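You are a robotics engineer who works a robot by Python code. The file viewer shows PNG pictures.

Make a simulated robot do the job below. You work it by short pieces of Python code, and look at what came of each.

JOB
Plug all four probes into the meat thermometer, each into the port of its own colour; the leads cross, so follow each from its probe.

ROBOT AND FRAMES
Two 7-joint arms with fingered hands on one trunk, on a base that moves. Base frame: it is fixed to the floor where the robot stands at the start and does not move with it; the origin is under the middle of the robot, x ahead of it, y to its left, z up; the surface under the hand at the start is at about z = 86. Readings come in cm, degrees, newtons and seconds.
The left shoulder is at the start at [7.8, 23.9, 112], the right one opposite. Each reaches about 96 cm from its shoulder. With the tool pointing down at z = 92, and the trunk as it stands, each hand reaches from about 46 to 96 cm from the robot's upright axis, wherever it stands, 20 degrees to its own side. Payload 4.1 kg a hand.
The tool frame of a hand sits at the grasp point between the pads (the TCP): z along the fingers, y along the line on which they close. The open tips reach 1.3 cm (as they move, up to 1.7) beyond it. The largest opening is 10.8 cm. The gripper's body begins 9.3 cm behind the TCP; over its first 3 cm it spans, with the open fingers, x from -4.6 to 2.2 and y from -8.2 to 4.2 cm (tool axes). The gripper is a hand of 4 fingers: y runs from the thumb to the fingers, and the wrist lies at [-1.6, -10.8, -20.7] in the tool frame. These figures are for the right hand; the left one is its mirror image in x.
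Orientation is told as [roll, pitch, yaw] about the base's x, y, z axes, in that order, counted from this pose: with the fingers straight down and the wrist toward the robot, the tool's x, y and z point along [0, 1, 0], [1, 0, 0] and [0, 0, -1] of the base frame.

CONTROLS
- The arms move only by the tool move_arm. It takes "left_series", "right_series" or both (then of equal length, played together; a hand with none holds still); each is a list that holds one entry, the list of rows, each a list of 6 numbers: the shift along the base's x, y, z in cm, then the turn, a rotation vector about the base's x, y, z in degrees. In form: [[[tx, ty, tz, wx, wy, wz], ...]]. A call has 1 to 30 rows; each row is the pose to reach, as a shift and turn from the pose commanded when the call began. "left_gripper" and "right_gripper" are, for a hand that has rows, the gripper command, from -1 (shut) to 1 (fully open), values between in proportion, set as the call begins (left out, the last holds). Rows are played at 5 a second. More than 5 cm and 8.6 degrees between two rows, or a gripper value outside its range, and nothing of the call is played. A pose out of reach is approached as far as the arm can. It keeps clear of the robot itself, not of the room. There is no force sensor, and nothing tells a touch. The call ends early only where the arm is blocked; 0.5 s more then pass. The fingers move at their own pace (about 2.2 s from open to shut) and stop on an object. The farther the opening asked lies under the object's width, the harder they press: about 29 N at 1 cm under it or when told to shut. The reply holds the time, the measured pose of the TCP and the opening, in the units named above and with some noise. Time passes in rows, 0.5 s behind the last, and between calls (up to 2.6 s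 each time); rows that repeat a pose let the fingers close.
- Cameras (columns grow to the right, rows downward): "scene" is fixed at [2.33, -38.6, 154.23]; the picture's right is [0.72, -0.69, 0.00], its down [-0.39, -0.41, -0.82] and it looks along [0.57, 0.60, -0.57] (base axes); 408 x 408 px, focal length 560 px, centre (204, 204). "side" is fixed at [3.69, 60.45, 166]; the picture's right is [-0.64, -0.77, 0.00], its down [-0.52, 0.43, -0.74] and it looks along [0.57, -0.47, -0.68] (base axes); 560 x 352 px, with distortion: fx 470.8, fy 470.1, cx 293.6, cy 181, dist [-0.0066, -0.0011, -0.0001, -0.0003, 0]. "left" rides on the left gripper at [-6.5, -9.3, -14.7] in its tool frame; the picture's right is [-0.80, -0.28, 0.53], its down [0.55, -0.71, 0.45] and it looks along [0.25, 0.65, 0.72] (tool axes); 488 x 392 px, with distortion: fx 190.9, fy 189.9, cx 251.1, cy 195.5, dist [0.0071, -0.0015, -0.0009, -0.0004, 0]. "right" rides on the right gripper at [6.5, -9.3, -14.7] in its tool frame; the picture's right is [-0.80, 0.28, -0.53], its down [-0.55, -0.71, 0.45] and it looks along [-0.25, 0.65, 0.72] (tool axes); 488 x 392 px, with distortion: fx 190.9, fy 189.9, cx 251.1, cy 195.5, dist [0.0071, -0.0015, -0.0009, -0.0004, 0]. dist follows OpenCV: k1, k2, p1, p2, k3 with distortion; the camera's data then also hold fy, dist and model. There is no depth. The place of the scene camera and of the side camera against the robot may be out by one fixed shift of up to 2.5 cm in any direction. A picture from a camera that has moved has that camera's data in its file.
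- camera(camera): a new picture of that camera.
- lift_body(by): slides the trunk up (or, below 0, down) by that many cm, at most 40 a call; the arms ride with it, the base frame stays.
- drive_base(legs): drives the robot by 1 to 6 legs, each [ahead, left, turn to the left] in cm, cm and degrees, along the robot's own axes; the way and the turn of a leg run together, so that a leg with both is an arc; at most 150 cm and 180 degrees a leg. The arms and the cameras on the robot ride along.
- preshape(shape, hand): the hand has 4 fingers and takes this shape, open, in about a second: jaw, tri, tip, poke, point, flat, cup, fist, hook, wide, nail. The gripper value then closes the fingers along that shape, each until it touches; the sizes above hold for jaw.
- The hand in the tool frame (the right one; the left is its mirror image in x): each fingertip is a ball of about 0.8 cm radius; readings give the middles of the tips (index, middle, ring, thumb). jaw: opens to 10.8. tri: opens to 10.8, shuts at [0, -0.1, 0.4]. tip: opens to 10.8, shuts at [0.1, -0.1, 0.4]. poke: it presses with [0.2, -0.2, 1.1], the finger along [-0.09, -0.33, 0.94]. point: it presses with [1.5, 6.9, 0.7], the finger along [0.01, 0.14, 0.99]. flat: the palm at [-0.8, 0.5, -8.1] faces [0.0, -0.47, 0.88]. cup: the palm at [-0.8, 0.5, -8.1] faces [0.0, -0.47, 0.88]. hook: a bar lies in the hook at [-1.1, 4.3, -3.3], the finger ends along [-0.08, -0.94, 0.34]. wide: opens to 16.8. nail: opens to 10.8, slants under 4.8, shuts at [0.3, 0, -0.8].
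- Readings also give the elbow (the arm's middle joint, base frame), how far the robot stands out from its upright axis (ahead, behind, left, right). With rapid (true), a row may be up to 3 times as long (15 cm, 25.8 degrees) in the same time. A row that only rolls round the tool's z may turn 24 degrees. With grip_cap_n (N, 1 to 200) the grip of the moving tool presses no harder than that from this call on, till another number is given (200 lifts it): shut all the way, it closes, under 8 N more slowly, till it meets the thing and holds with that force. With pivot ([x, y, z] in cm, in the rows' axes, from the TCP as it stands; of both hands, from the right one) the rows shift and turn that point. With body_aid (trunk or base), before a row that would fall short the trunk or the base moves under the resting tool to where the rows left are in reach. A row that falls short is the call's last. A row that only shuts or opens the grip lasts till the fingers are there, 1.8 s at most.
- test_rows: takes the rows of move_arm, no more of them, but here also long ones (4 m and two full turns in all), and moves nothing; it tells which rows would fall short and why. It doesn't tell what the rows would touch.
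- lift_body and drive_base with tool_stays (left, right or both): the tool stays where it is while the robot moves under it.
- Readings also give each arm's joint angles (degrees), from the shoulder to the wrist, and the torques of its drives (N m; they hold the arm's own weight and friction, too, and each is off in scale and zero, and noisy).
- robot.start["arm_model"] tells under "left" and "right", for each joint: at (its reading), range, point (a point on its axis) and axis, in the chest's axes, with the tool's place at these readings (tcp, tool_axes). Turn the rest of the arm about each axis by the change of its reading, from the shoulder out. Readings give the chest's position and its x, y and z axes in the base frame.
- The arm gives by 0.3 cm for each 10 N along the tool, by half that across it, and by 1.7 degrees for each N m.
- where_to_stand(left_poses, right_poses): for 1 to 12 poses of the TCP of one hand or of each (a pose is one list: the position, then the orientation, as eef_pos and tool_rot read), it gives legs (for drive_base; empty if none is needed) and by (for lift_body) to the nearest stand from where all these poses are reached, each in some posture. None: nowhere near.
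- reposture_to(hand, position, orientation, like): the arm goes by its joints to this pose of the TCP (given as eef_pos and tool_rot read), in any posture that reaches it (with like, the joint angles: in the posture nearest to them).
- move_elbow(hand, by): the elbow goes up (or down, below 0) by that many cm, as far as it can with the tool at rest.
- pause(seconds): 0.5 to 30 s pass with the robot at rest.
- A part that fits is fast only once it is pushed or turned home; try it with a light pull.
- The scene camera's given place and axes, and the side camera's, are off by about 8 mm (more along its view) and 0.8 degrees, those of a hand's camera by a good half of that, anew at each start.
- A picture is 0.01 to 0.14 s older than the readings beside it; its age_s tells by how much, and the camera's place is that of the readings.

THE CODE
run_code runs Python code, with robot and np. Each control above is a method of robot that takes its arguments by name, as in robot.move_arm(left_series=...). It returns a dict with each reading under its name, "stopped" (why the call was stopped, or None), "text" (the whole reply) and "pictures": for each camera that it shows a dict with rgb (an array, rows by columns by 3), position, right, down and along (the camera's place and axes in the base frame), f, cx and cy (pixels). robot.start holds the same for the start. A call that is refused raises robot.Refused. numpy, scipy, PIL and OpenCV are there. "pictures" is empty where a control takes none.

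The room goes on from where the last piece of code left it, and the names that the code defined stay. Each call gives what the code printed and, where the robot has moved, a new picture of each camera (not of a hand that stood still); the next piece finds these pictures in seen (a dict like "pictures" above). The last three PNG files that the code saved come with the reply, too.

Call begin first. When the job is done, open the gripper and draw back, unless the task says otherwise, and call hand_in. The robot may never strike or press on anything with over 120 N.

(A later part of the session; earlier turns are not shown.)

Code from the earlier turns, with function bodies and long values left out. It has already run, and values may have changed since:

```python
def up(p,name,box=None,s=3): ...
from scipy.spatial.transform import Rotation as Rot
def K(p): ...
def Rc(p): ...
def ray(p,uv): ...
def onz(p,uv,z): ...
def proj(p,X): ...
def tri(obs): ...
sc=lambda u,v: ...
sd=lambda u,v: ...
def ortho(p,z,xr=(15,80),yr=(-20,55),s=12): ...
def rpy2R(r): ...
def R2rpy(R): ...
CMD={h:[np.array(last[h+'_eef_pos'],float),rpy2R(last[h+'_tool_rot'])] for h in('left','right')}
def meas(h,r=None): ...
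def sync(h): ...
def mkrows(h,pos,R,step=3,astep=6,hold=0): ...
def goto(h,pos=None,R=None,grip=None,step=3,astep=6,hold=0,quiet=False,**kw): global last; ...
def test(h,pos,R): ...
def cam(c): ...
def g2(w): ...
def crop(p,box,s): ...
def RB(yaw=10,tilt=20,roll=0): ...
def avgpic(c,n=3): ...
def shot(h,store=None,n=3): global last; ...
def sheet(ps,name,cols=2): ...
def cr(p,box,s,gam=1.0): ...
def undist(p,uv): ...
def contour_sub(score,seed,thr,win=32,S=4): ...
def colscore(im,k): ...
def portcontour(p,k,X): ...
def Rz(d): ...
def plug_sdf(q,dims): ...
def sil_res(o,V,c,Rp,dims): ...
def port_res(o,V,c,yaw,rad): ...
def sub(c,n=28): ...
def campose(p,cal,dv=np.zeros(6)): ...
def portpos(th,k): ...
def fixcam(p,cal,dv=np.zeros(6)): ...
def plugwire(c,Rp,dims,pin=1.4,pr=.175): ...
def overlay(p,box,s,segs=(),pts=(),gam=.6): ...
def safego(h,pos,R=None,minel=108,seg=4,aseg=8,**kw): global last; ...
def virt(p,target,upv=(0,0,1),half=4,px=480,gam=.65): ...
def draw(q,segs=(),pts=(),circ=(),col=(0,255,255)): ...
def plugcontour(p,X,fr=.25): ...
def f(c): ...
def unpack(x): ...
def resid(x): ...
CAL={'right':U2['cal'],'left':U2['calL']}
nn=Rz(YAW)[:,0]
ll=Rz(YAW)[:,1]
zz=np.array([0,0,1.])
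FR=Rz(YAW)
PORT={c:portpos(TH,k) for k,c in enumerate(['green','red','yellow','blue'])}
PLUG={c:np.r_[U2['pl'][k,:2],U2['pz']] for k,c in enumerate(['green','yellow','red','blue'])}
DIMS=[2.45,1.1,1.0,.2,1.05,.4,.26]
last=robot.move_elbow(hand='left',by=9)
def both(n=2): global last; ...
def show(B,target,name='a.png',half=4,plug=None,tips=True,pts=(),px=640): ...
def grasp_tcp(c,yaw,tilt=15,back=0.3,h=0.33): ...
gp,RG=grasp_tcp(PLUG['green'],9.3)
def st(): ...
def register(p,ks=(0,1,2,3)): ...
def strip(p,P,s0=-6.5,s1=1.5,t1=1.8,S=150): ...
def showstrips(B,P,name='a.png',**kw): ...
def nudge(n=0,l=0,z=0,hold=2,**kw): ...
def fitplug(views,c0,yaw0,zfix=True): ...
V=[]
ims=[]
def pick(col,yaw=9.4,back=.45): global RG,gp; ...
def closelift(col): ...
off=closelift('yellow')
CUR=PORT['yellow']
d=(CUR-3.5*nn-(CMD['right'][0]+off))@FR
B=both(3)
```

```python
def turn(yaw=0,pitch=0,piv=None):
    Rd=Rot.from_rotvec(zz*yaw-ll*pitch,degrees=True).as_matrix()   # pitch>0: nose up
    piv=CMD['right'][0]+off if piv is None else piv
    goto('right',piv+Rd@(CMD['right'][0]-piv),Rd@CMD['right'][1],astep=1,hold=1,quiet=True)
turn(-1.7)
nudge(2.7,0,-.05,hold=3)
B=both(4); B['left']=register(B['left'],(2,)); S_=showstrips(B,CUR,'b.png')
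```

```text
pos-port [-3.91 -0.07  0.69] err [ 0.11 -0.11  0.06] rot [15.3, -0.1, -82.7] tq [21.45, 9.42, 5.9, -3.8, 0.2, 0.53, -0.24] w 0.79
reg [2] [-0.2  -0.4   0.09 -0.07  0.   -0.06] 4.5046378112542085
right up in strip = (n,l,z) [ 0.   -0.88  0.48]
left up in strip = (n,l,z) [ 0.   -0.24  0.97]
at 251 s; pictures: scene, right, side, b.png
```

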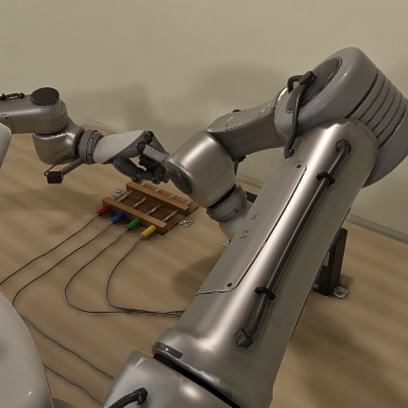

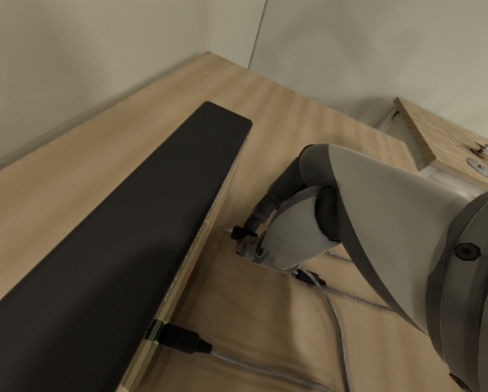

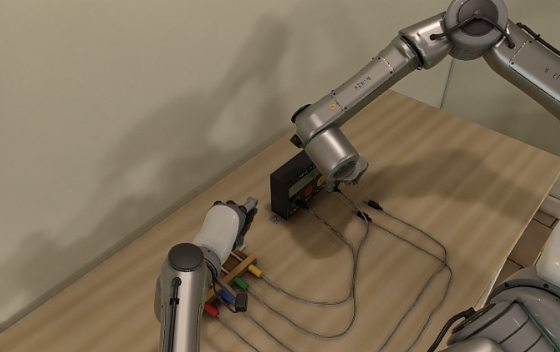

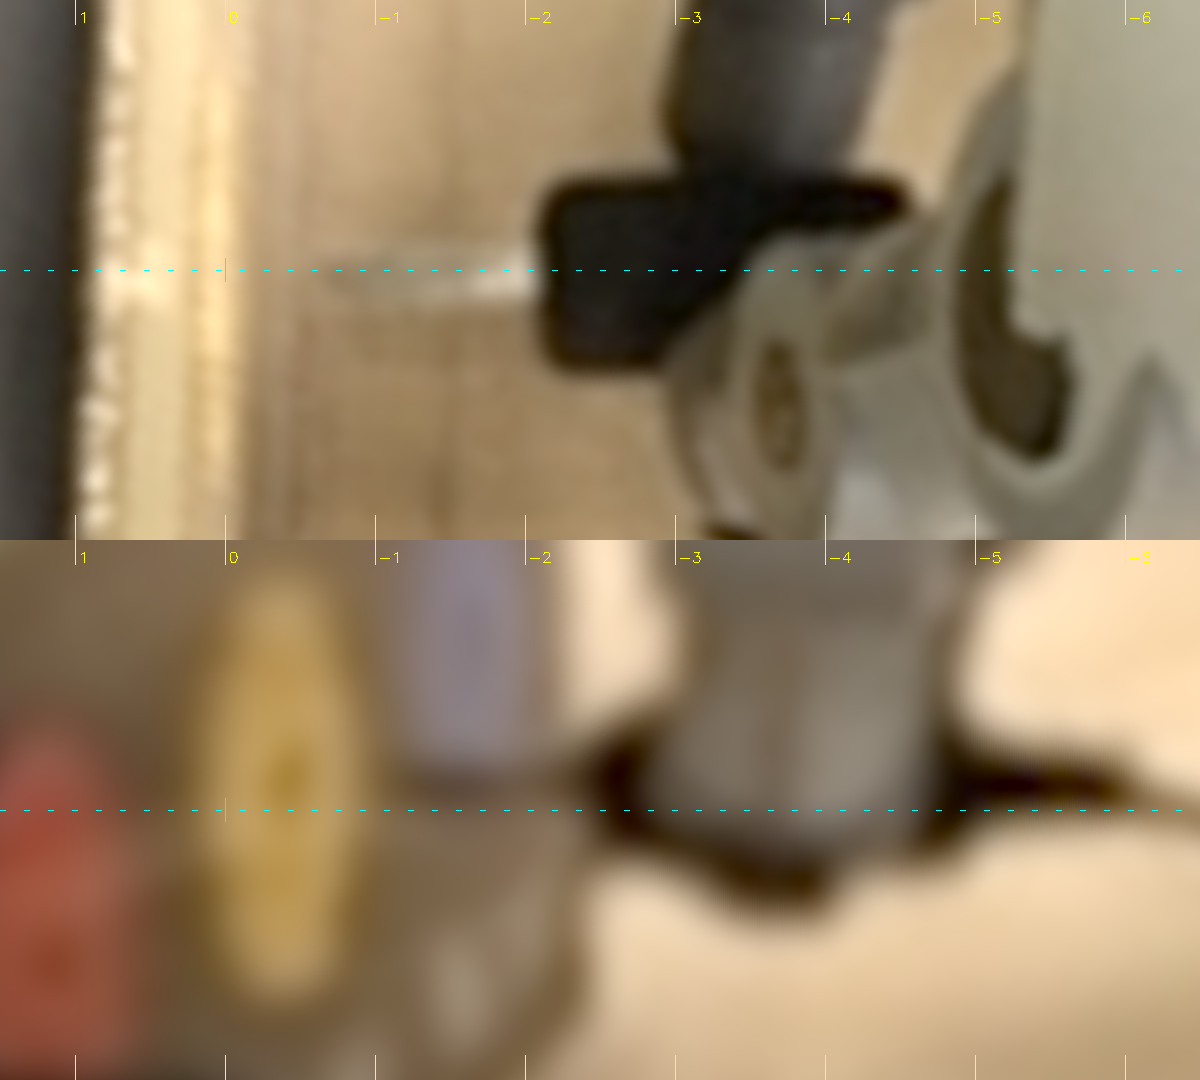

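```python
nudge(.45,-.03,0)
for i in range(3):
    nudge(.2)
    if last['right_joint torques'][4]<-1.5: break
B=both(3); S_=showstrips(B,CUR,'b.png')
```

```text
pos-port [-3.36  0.09  0.58] err [ 0.21  0.08 -0.05] rot [15.3, -0.1, -82.7] tq [21.78, 9.24, 5.36, -2.58, 0.2, 0.48, -0.16] w 0.79
pos-port [-3.    0.01  0.69] err [ 0.36 -0.    0.06] rot [15.3, -0.1, -82.7] tq [21.19, 9.42, 5.66, -2.74, 0.19, 0.5, -0.34] w 0.79
pos-port [-2.93  0.13  0.79] err [0.23 0.12 0.16] rot [15.3, -0.1, -82.7] tq [21.59, 9.59, 6.35, -3.28, 0.21, 0.44, -0.25] w 0.79
pos-port [-2.79  0.03  0.65] err [0.18 0.01 0.02] rot [15.3, -0.1, -82.7] tq [22.38, 10.61, 5.14, -3.69, -0.15, 0.29, -0.2] w 0.8
right up in strip = (n,l,z) [ 0.   -0.88  0.48]
left up in strip = (n,l,z) [-0.   -0.24  0.97]
at 256 s; pictures: scene, right, side, b.png
```

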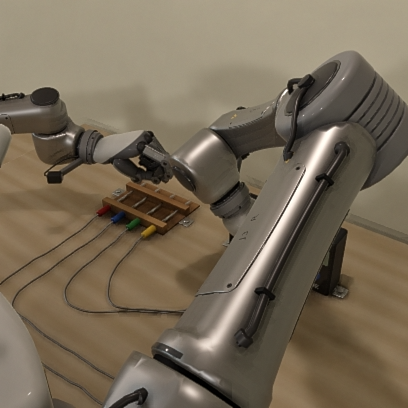

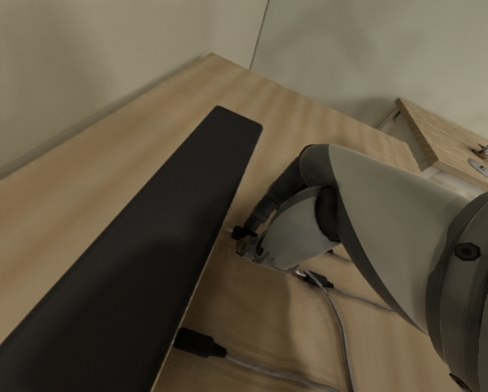

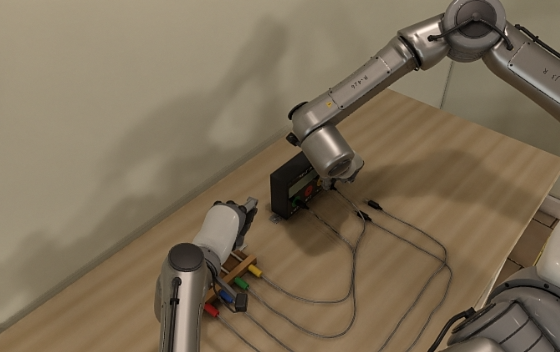

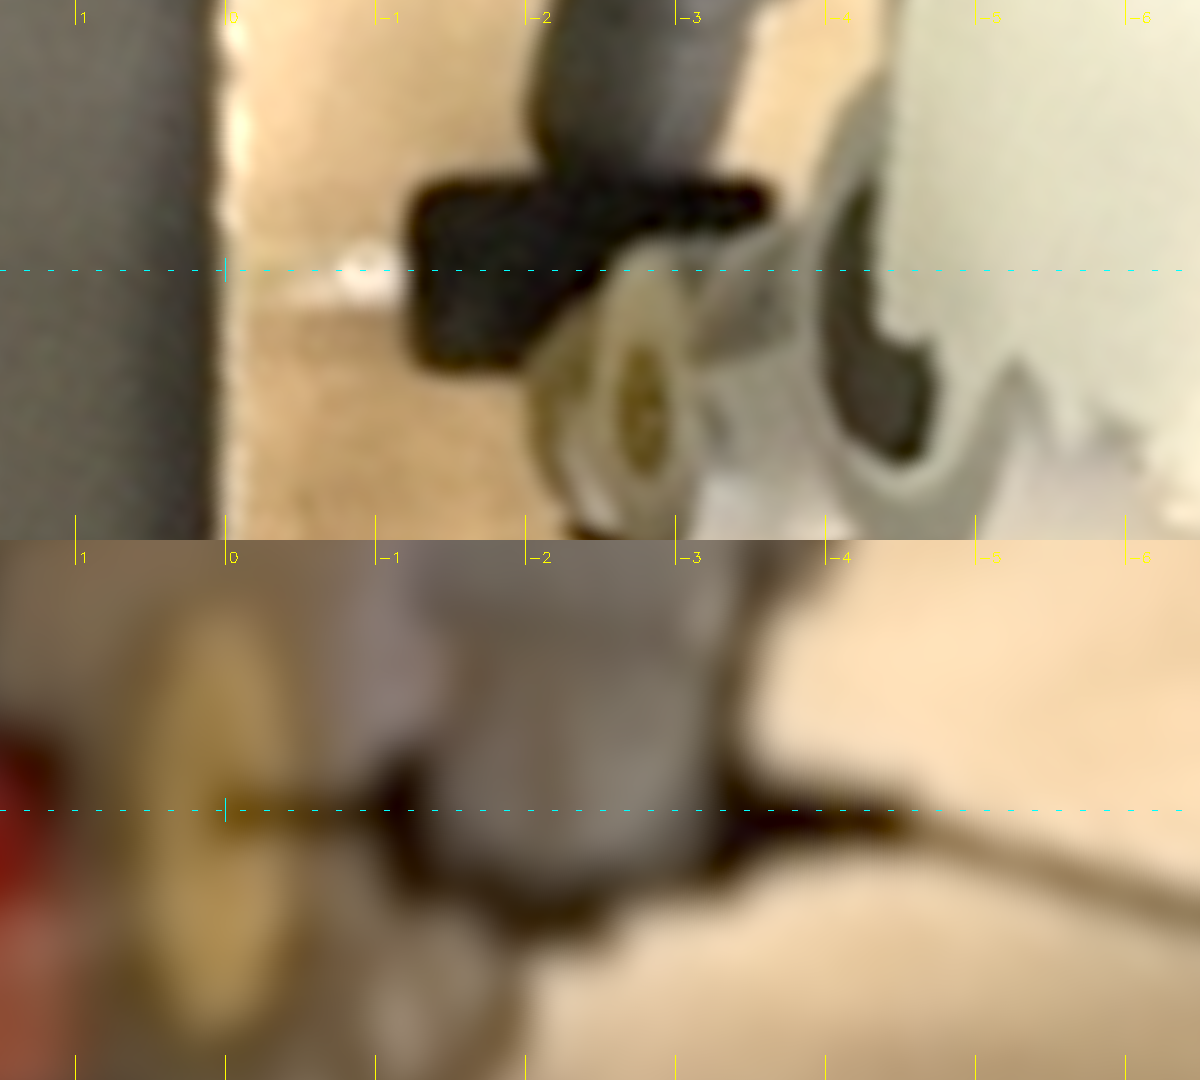

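```python
def pushhome(maxn=12,lim=-3.3):
    nudge(0,0,0,hold=4,grip=-1,grip_cap_n=26)
    for i in range(maxn):
        nudge(.2 if i<5 else .14)
        if last['right_joint torques'][4]<lim: break
    B=both(3); showstrips(B,CUR,'b.png')
pushhome()
```

```text
pos-port [-2.79  0.04  0.66] err [0.18 0.02 0.03] rot [15.3, -0.1, -82.7] tq [21.24, 10.11, 5.05, -3.34, -0.19, 0.38, -0.29] w 0.7
pos-port [-2.54  0.02  0.82] err [0.23 0.   0.19] rot [15.2, -0.1, -82.7] tq [22.19, 10.6, 5.0, -3.78, -0.5, 0.44, -0.06] w 0.64
pos-port [-2.48 -0.05  0.81] err [ 0.09 -0.07  0.18] rot [15.2, -0.1, -82.7] tq [21.62, 10.95, 5.86, -3.89, -0.54, 0.34, -0.14] w 0.61
pos-port [-2.37  0.02  0.66] err [-0.01  0.    0.03] rot [15.2, -0.1, -82.8] tq [22.29, 9.89, 5.34, -5.27, -0.99, -0.04, -0.03] w 0.62
pos-port [-2.3   0.02  0.66] err [-0.14  0.    0.03] rot [15.2, -0.1, -82.7] tq [22.33, 10.94, 4.84, -5.68, -1.53, -0.23, 0.07] w 0.62
pos-port [-2.21  0.03  0.64] err [-0.24  0.02  0.01] rot [14.9, -0.1, -82.7] tq [22.54, 12.17, 4.23, -6.01, -2.07, -0.26, 0.15] w 0.61
pos-port [-1.99  0.1   0.76] err [-0.16  0.08  0.13] rot [15.0, -0.1, -82.6] tq [22.02, 11.25, 4.39, -6.28, -1.85, 0.15, 0.04] w 0.61
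pos-port [-1.79  0.05  0.76] err [-0.11  0.03  0.13] rot [15.0, -0.1, -82.6] tq [22.24, 11.61, 4.05, -5.7, -1.86, 0.04, 0.17] w 0.61
pos-port [-1.81  0.1   0.72] err [-0.27  0.08  0.09] rot [15.0, -0.1, -82.6] tq [22.03, 12.39, 3.36, -6.96, -2.41, -0.1, 0.2] w 0.61
pos-port [-1.78  0.09  0.71] err [-0.38  0.08  0.08] rot [14.9, -0.1, -82.6] tq [22.47, 13.35, 3.37, -8.17, -3.18, -0.15, 0.39] w 0.59
pos-port [-1.76  0.01  0.77] err [-0.49 -0.01  0.14] rot [14.8, 0.0, -82.6] tq [23.76, 13.16, 3.36, -9.52, -3.78, -0.46, 0.46] w 0.61
right up in strip = (n,l,z) [-0.   -0.88  0.48]
left up in strip = (n,l,z) [-0.   -0.24  0.97]
at 267 s; pictures: scene, right, side, b.png
```

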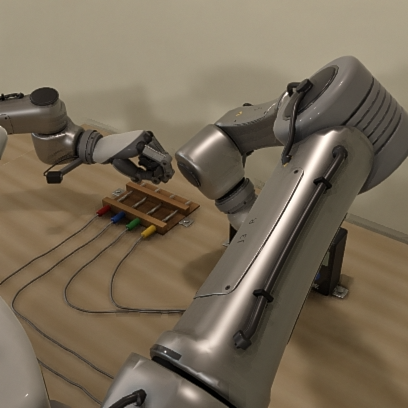

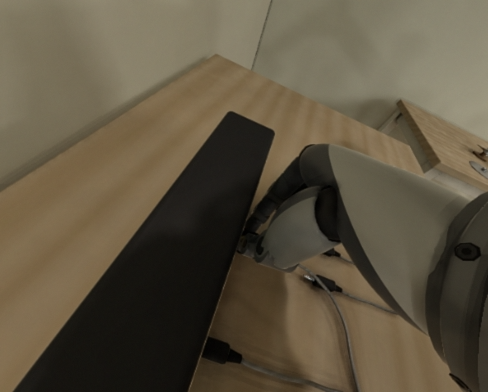

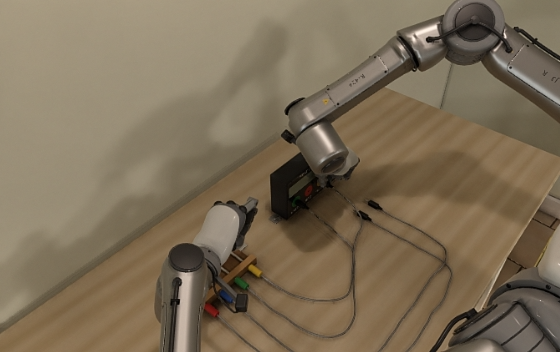

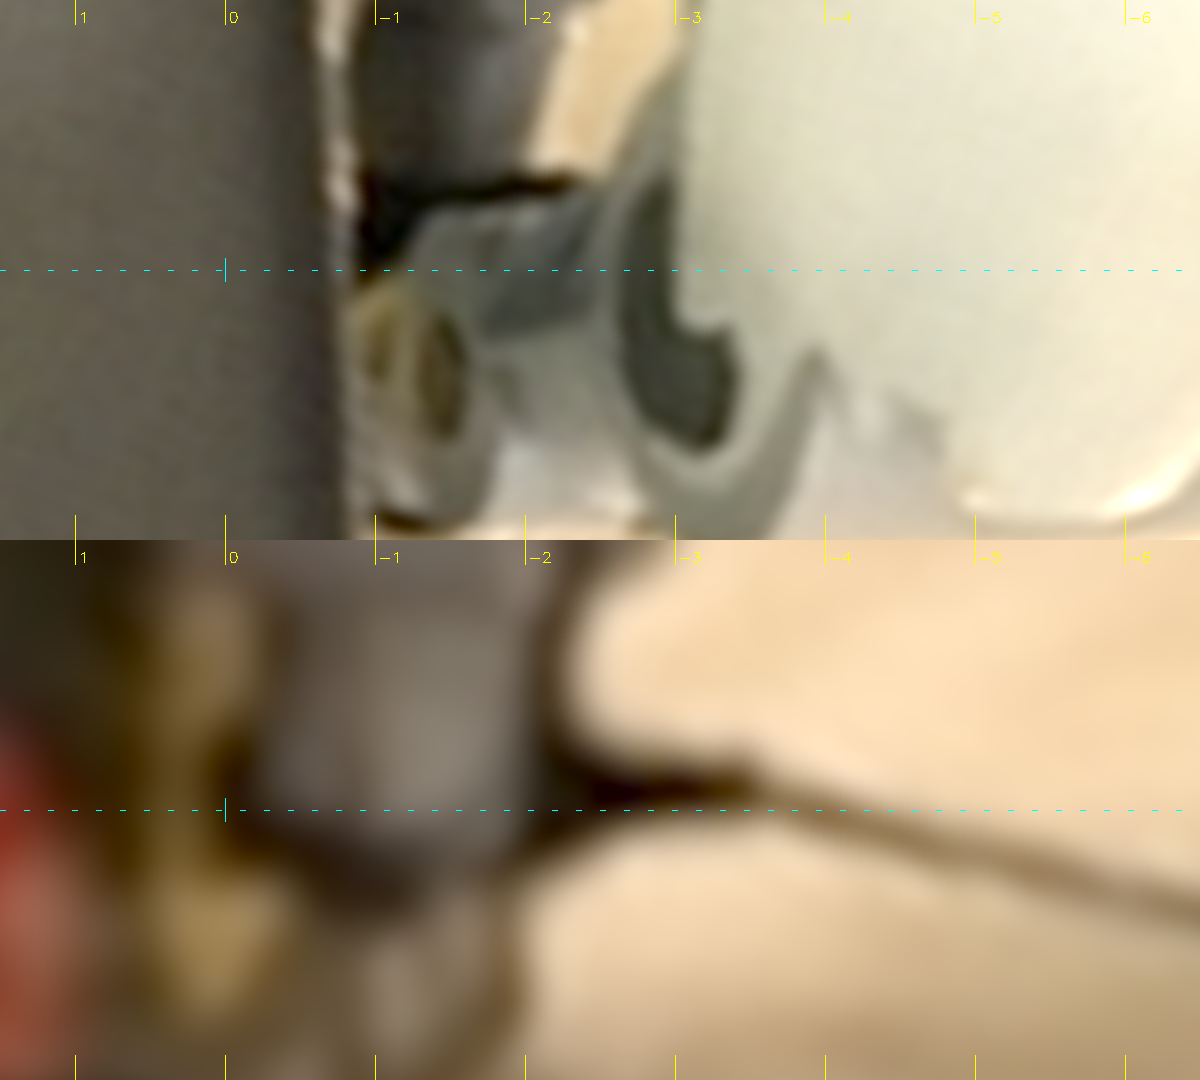

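```python
def release():
    nudge(-.55)
    goto('right',grip=g2(2.2),hold=7,quiet=True); print(last['right_gripper_width'])
    goto('right',CMD['right'][0]+[0,0,2.5]-0.5*nn,step=.6,quiet=True)
    goto('right',CMD['right'][0]+[0,0,3.]-3.0*nn-3*ll,RG,step=1.5,hold=3)
    B=both(4); showstrips(B,CUR,'b.png')
release()
```

```text
pos-port [-1.73 -0.13  0.61] err [ 0.09 -0.14 -0.02] rot [15.2, 0.1, -82.7] tq [21.35, 10.83, 4.17, -4.12, -0.73, 0.66, -0.09] w 0.61
2.34
right pos [57.27 -1.25 96.19] err [ 0.07 -0.07  0.04] rot [ 14.9  -0.3 -80.8] rerr [-0.31  0.05 -0.2 ] w 2.34 stopped None
right up in strip = (n,l,z) [ 0.   -0.96  0.27]
left up in strip = (n,l,z) [-0.   -0.24  0.97]
at 275 s; pictures: scene, right, side, b.png
```

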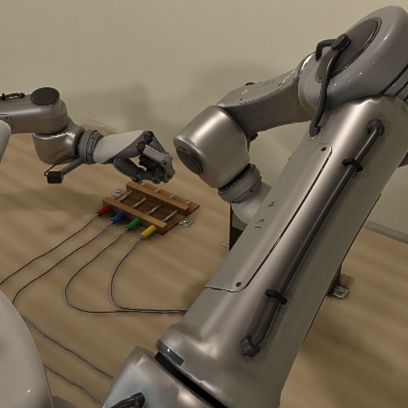

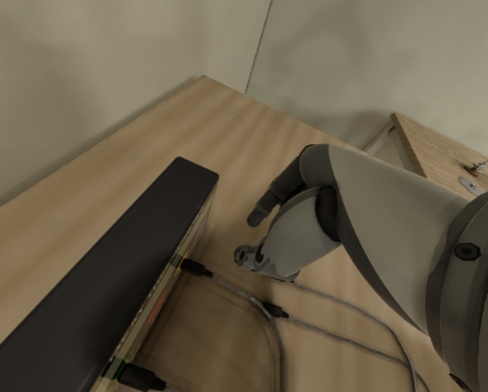

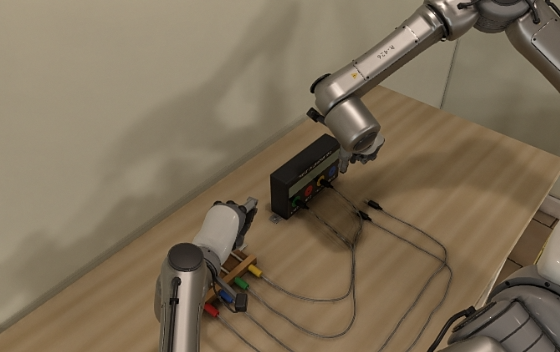

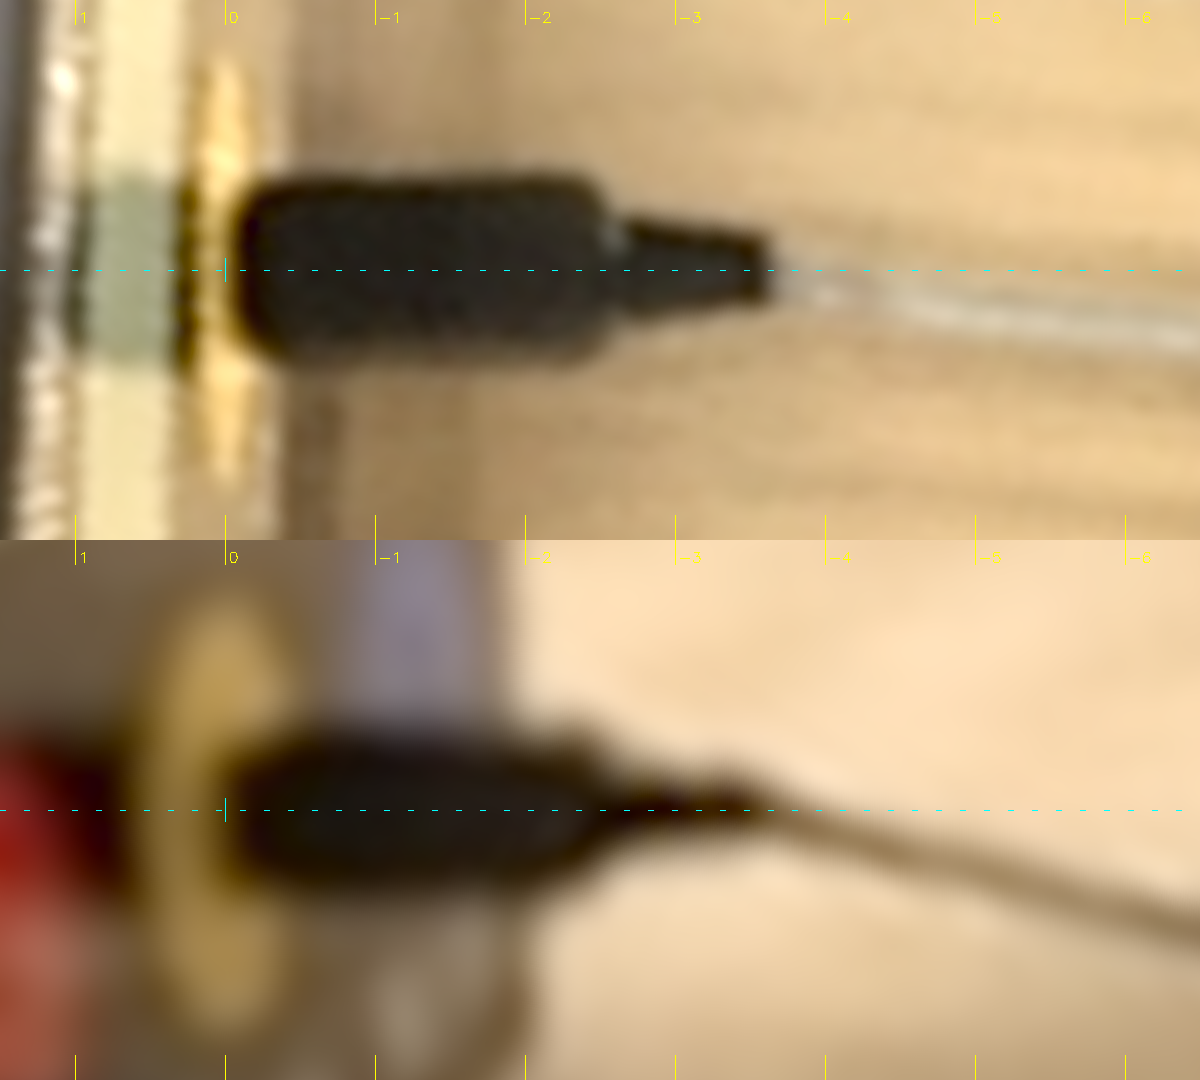

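```python
V=[]
for pos in([49,-4,96],[45,-8,94]):
    goto('right',pos,RG,step=2,hold=3); V.append(fixcam(shot('right',None,2),CAL['right']))
ims=[]
for c in('red','blue'):
    for p in V: ims.append(draw(virt(p,PLUG[c],upv=nn,half=6,px=560),plugwire(PLUG[c],Rz(9.4),DIMS)))
sheet(ims[::2]+ims[1::2],'a.png',2)
```

```text
right pos [49.27 -4.16 95.89] err [ 0.27 -0.16 -0.11] rot [ 14.8  -0.3 -80.8] rerr [-0.33  0.15 -0.2 ] w 2.34 stopped None
right pos [45.26 -8.02 94.13] err [ 0.26 -0.02  0.13] rot [ 15.1  -0.3 -80.7] rerr [-0.28 -0.15 -0.1 ] w 2.34 stopped None
at 280 s; pictures: scene, right, side, a.png
```

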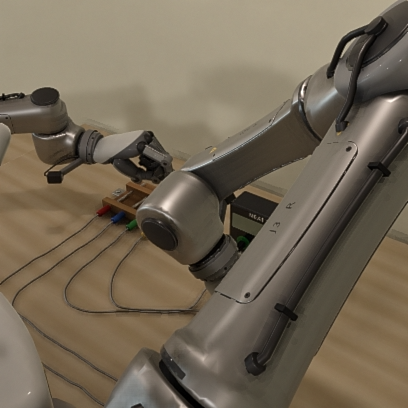

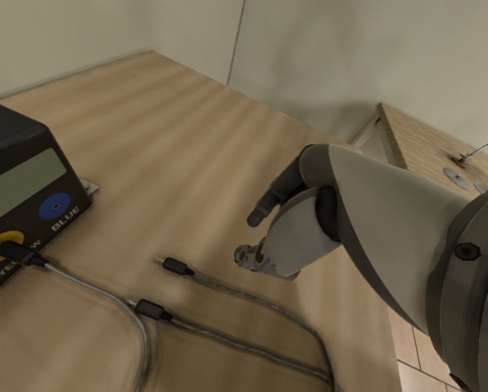

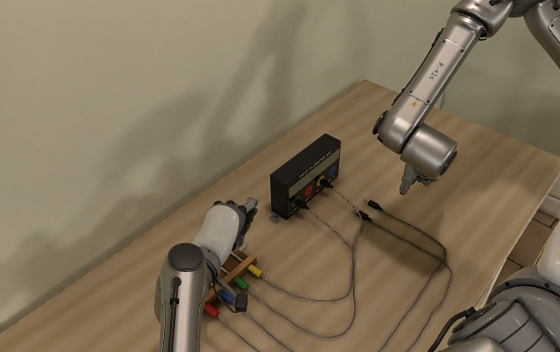

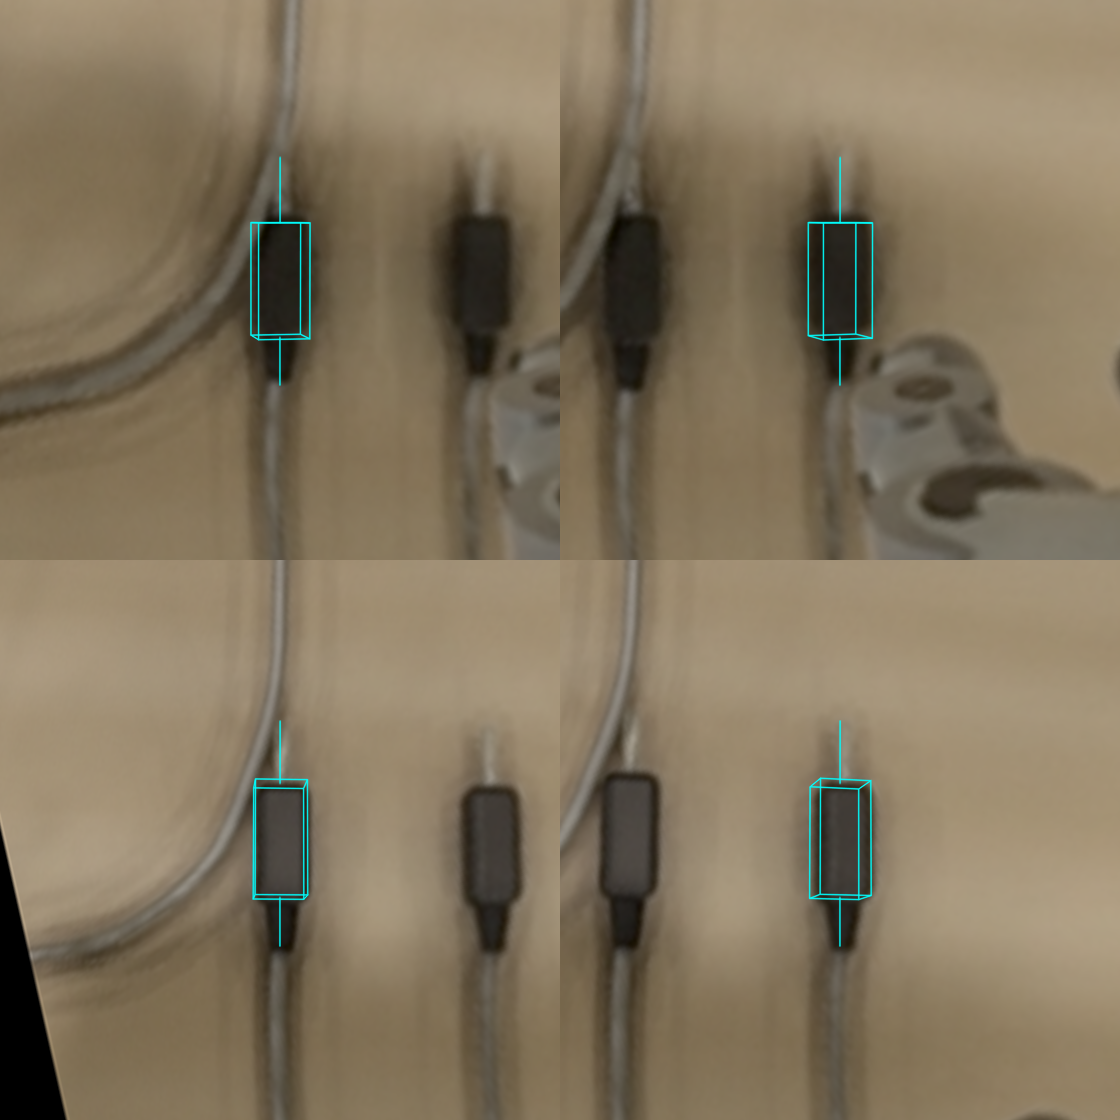

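```python
L=fixcam(avgpic('left',5),CAL['left'])
c=PLUG['red']
qs=[virt(V[0],c+2*nn+1.5*ll,upv=nn,half=8,px=640),virt(V[1],c+2*nn+1.5*ll,upv=nn,half=8,px=640),virt(L,c+2*nn+1.5*ll,half=8,px=640)]
sheet(qs,'a.png',3)
```

```text
at 280 s; pictures: a.png
```

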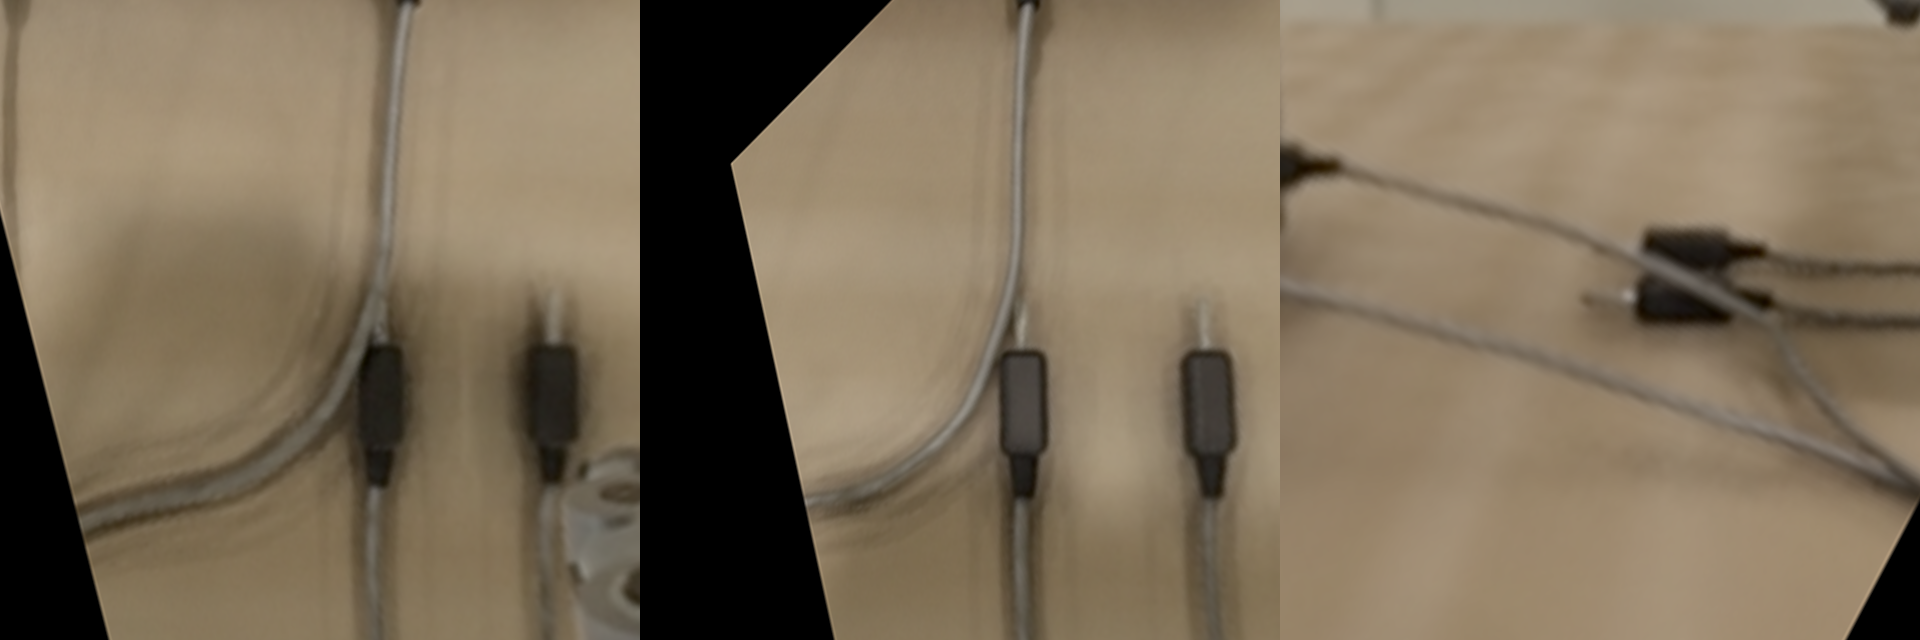

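```python
top=np.array([(1024,40),(1018,150),(1015,260),(1002,320),(985,370),(965,418),(930,455),(890,482),(850,497),(815,500)],float)-[640,0]
side=np.array([(1345,168),(1440,195),(1540,222),(1620,252),(1690,280),(1750,310),(1778,330),(1795,370),(1830,412),(1870,452),(1905,478)],float)-[1280,0]
from scipy.interpolate import interp1d
sd_=interp1d(np.arange(len(side)),side,axis=0)(np.linspace(0,len(side)-1,300))
for uv in top:
    best=min(((tri([(qs[1],uv),(qs[2],s)])) for s in sd_),key=lambda r:sum(r[1]))
    print((best[0]-c)@FR,best[1])
```

```text
[7.89 0.   3.21] [0.01, 0.01]
[5.46 0.14 2.59] [0.02, 0.02]
[2.99 0.2  1.9 ] [0.0, 0.0]
[1.65 0.5  1.51] [0.01, 0.01]
[0.51 0.9  1.19] [0.0, 0.0]
[-0.57  1.37  0.88] [0.01, 0.01]
[-1.44  2.19  0.71] [0.01, 0.01]
[-2.06  3.13  0.63] [0.0, 0.0]
[-2.4   4.07  0.56] [0.0, 0.0]
[-2.47  4.88  0.6 ] [0.0, 0.0]
at 280 s; pictures: none, as the robot has not moved
```

```python
gp,RG=grasp_tcp(PLUG['red'],9.4,back=.5); gp[2]=87.27
b=gp-3.0*nn-0.15*ll
goto('right',b+[0,0,6],RG,step=2,grip=g2(2.1),quiet=True)
goto('right',b+[0,0,.35],RG,step=.8,hold=3); st()
B=both(); show(B,PLUG['red']+[0,0,.8]-nn,'a.png',half=6,plug=(PLUG['red'],Rz(9.4)))
```

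```text
right pos [46.38 -0.09 87.65] err [0.09 0.07 0.03] rot [ 15.1  -0.4 -80.8] rerr [-0.38 -0.16 -0.2 ] w 2.05 stopped None
  z 87.65 err [0.1  0.06 0.03] tq [18.23, 10.03, 5.03, -1.54, 0.49, 0.7, -0.29] tips [0.1  1.85 0.49] [-0.07 -1.93  0.29] w 2.05
at 285 s; pictures: scene, right, side, a.png
```

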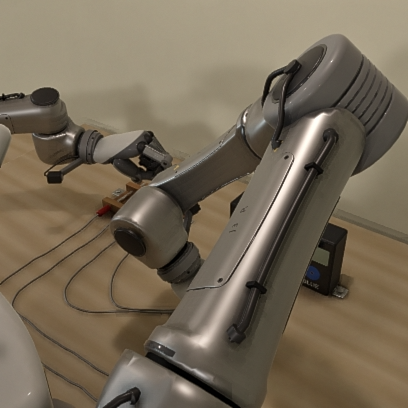

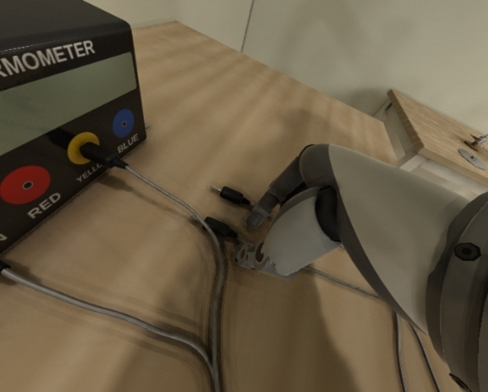

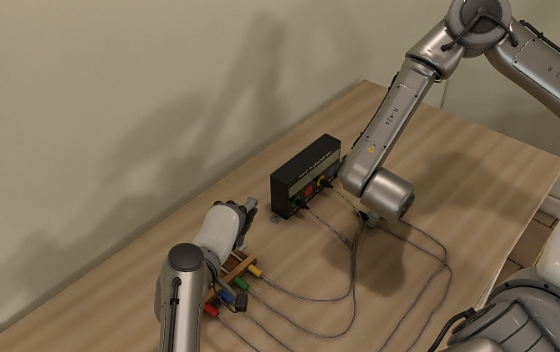

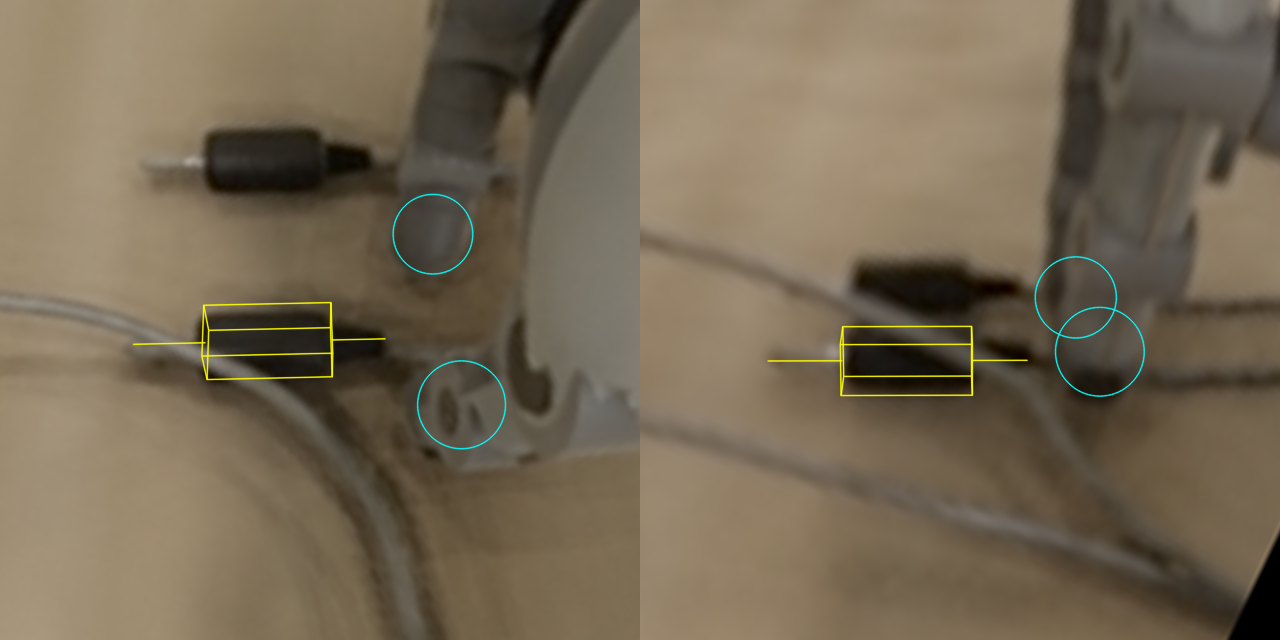

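```python
goto('right',gp-2.9*nn+0.05*ll+[0,0,.22],RG,step=.3,quiet=True)
goto('right',gp+0.05*ll+[0,0,.22],RG,step=.3,hold=2,quiet=True); st()
goto('right',gp+[0,0,-.03],RG,step=.2,hold=3,quiet=True); st()
B=both(); show(B,PLUG['red']+[0,0,.8],'a.png',half=5,plug=(PLUG['red'],Rz(9.4)))
```

```text
z 87.64 err [0.18 0.01 0.15] tq [19.17, 8.78, 5.09, -2.14, 0.41, 0.68, -0.23] tips [0.1  1.85 0.49] [-0.07 -1.93  0.29] w 2.05
  z 87.35 err [ 0.21 -0.03  0.11] tq [18.49, 9.33, 5.47, -2.38, 0.3, 0.43, -0.35] tips [0.1  1.85 0.49] [-0.03 -1.88  0.31] w 2.08
at 290 s; pictures: scene, right, side, a.png
```

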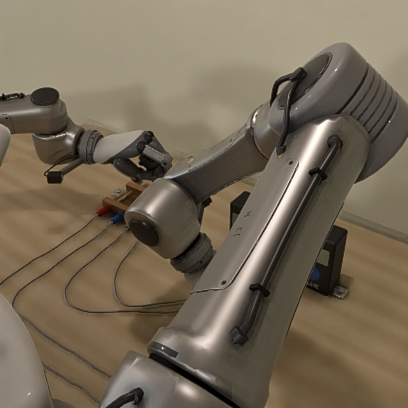

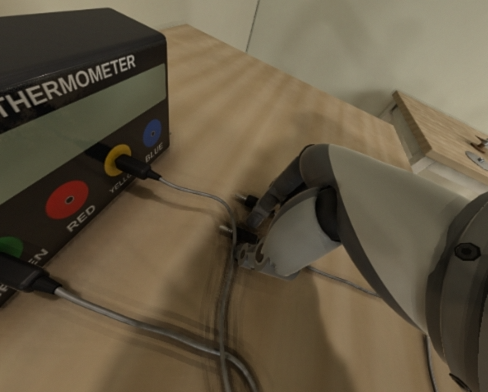

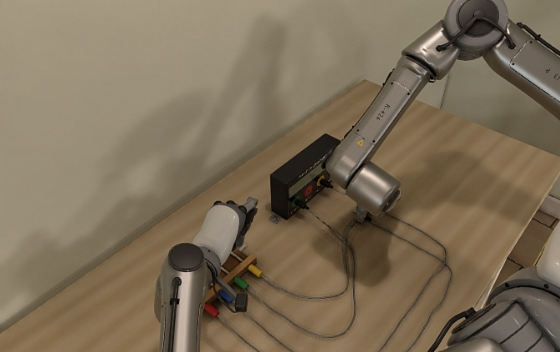

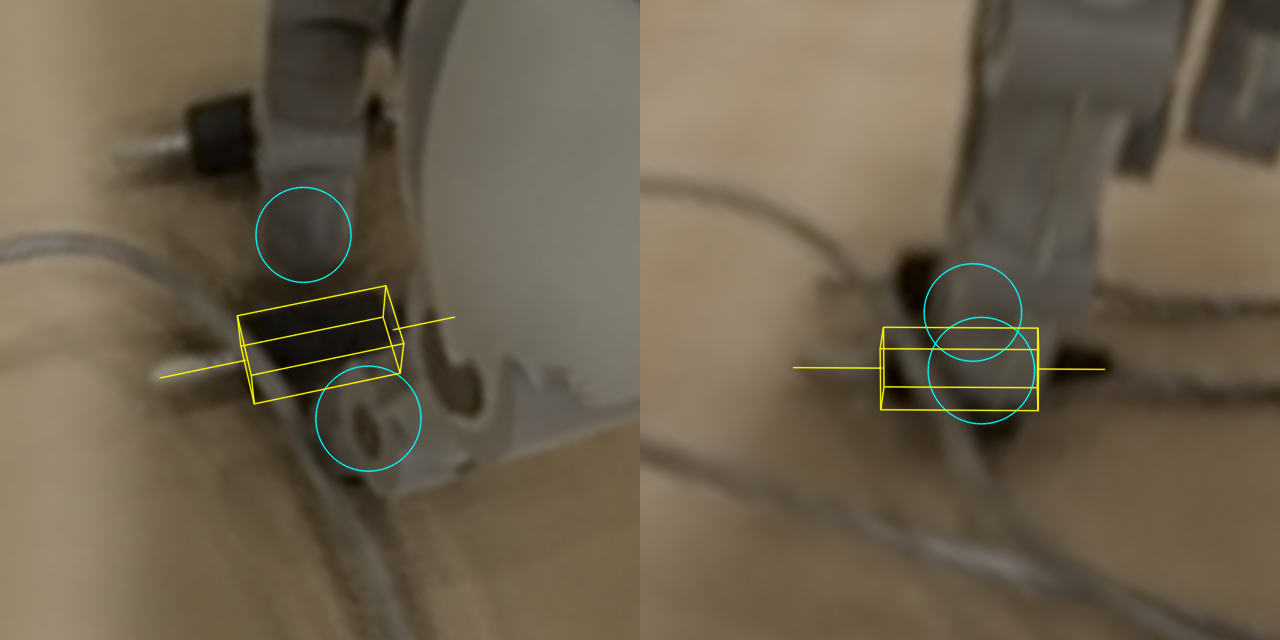

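```python
goto('right',gp+[0,0,-.07],RG,step=.2,hold=1,quiet=True); st()
goto('right',grip=-1,hold=10,grip_cap_n=8,quiet=True); st()
goto('right',grip=-1,hold=5,grip_cap_n=15,quiet=True); st()
off=(PLUG['red']+2.65*nn)-gp
goto('right',gp+[0,0,.35],step=.2,hold=1,quiet=True); st()
goto('right',gp+[0,0,.35]-4*nn-0.5*ll,step=.5,hold=2,quiet=True); st()
c=PLUG['red']+[0,0,.35]-4*nn-0.5*ll
B=both(); show(B,c+[0,0,.8]+nn,'a.png',half=6,plug=(c,Rz(9.4)))
```

```text
z 87.31 err [ 0.24 -0.05  0.11] tq [17.7, 8.27, 5.65, -2.04, 0.36, 0.32, -0.27] tips [0.1  1.85 0.49] [-0.02 -1.8   0.21] w 2.29
  z 87.36 err [ 0.23 -0.04  0.16] tq [17.09, 8.09, 3.86, -1.13, 0.41, 0.36, -0.35] tips [0.19 0.93 0.49] [-0.01 -1.38  0.36] w 0.22
  z 87.36 err [ 0.23 -0.    0.16] tq [16.81, 8.42, 3.91, -1.35, 0.31, 0.51, -0.32] tips [0.39 0.9  0.45] [-0.05 -1.31  0.39] w 0.12
  z 87.8 err [ 0.21 -0.1   0.18] tq [18.35, 9.05, 5.39, -2.8, 0.39, 0.65, -0.28] tips [0.23 1.01 0.51] [-0.05 -1.31  0.39] w 0.12
  z 87.54 err [ 0.3  -0.09 -0.08] tq [17.64, 8.55, 5.88, -1.37, 0.48, 0.7, -0.31] tips [0.23 1.01 0.51] [-0.05 -1.31  0.39] w 0.12
at 300 s; pictures: scene, right, side, a.png
```

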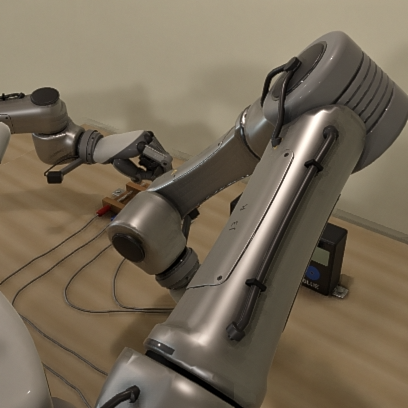

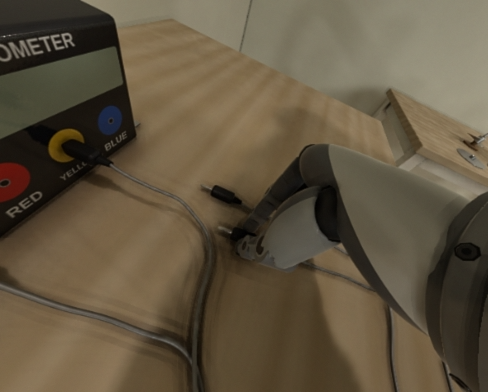

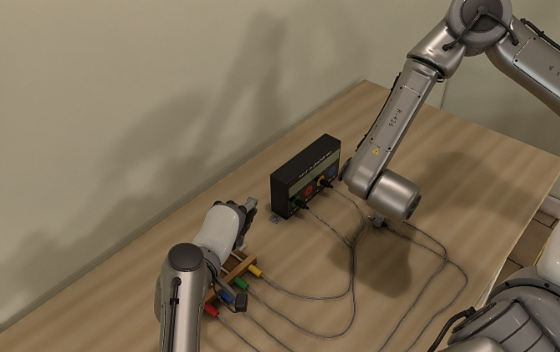

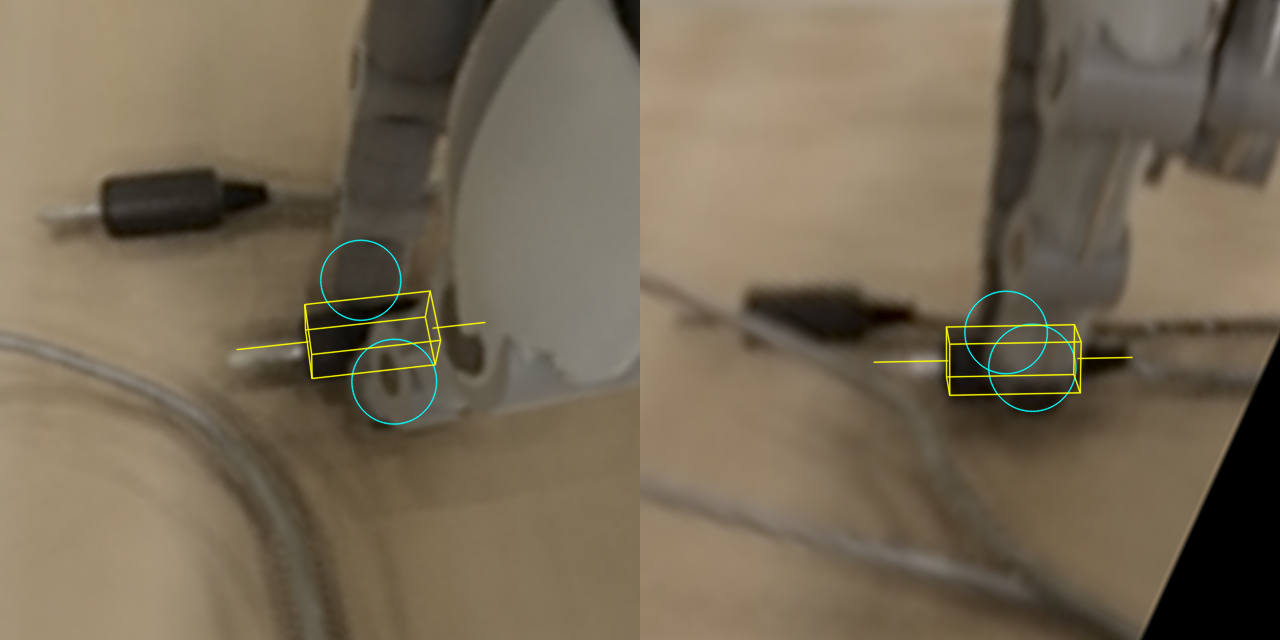

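```python
CUR=PORT['red']
goto('right',CMD['right'][0]+[0,0,4.6],step=.6,hold=1,quiet=True); st()
d=(CUR-4.0*nn-(CMD['right'][0]+off))@FR; print(d)
goto('right',CMD['right'][0]+ll*d[1]+nn*2,step=.8,quiet=True)
goto('right',CMD['right'][0]+nn*(d[0]-2),step=.8,quiet=True)
goto('right',CMD['right'][0]+zz*d[2],step=.5,hold=3); st()
B=both(3); B['right']=register(B['right'],(1,)); S_=showstrips(B,CUR,'b.png',s0=-9,s1=1,S=120)
```

```text
z 92.23 err [ 0.15 -0.03  0.01] tq [17.1, 8.63, 5.88, -2.15, 0.39, 0.71, -0.13] tips [0.23 1.01 0.51] [-0.05 -1.31  0.39] w 0.12
[ 9.65  4.99 -1.52]
right pos [54.17  5.71 90.67] err [ 0.11 -0.13 -0.03] rot [ 15.1  -0.4 -80.8] rerr [-0.38 -0.16 -0.2 ] w 0.12 stopped None
  z 90.67 err [ 0.09 -0.14 -0.03] tq [19.57, 10.82, 5.55, -3.07, 0.3, 0.59, -0.29] tips [0.23 1.01 0.51] [-0.05 -1.31  0.39] w 0.12
reg [1] [ 0.   -0.02  0.01 -0.01 -0.01  0.  ] 0.18960248463343604
right up in strip = (n,l,z) [-0.   -0.88  0.48]
left up in strip = (n,l,z) [-0.   -0.27  0.96]
at 309 s; pictures: scene, right, side, b.png
```

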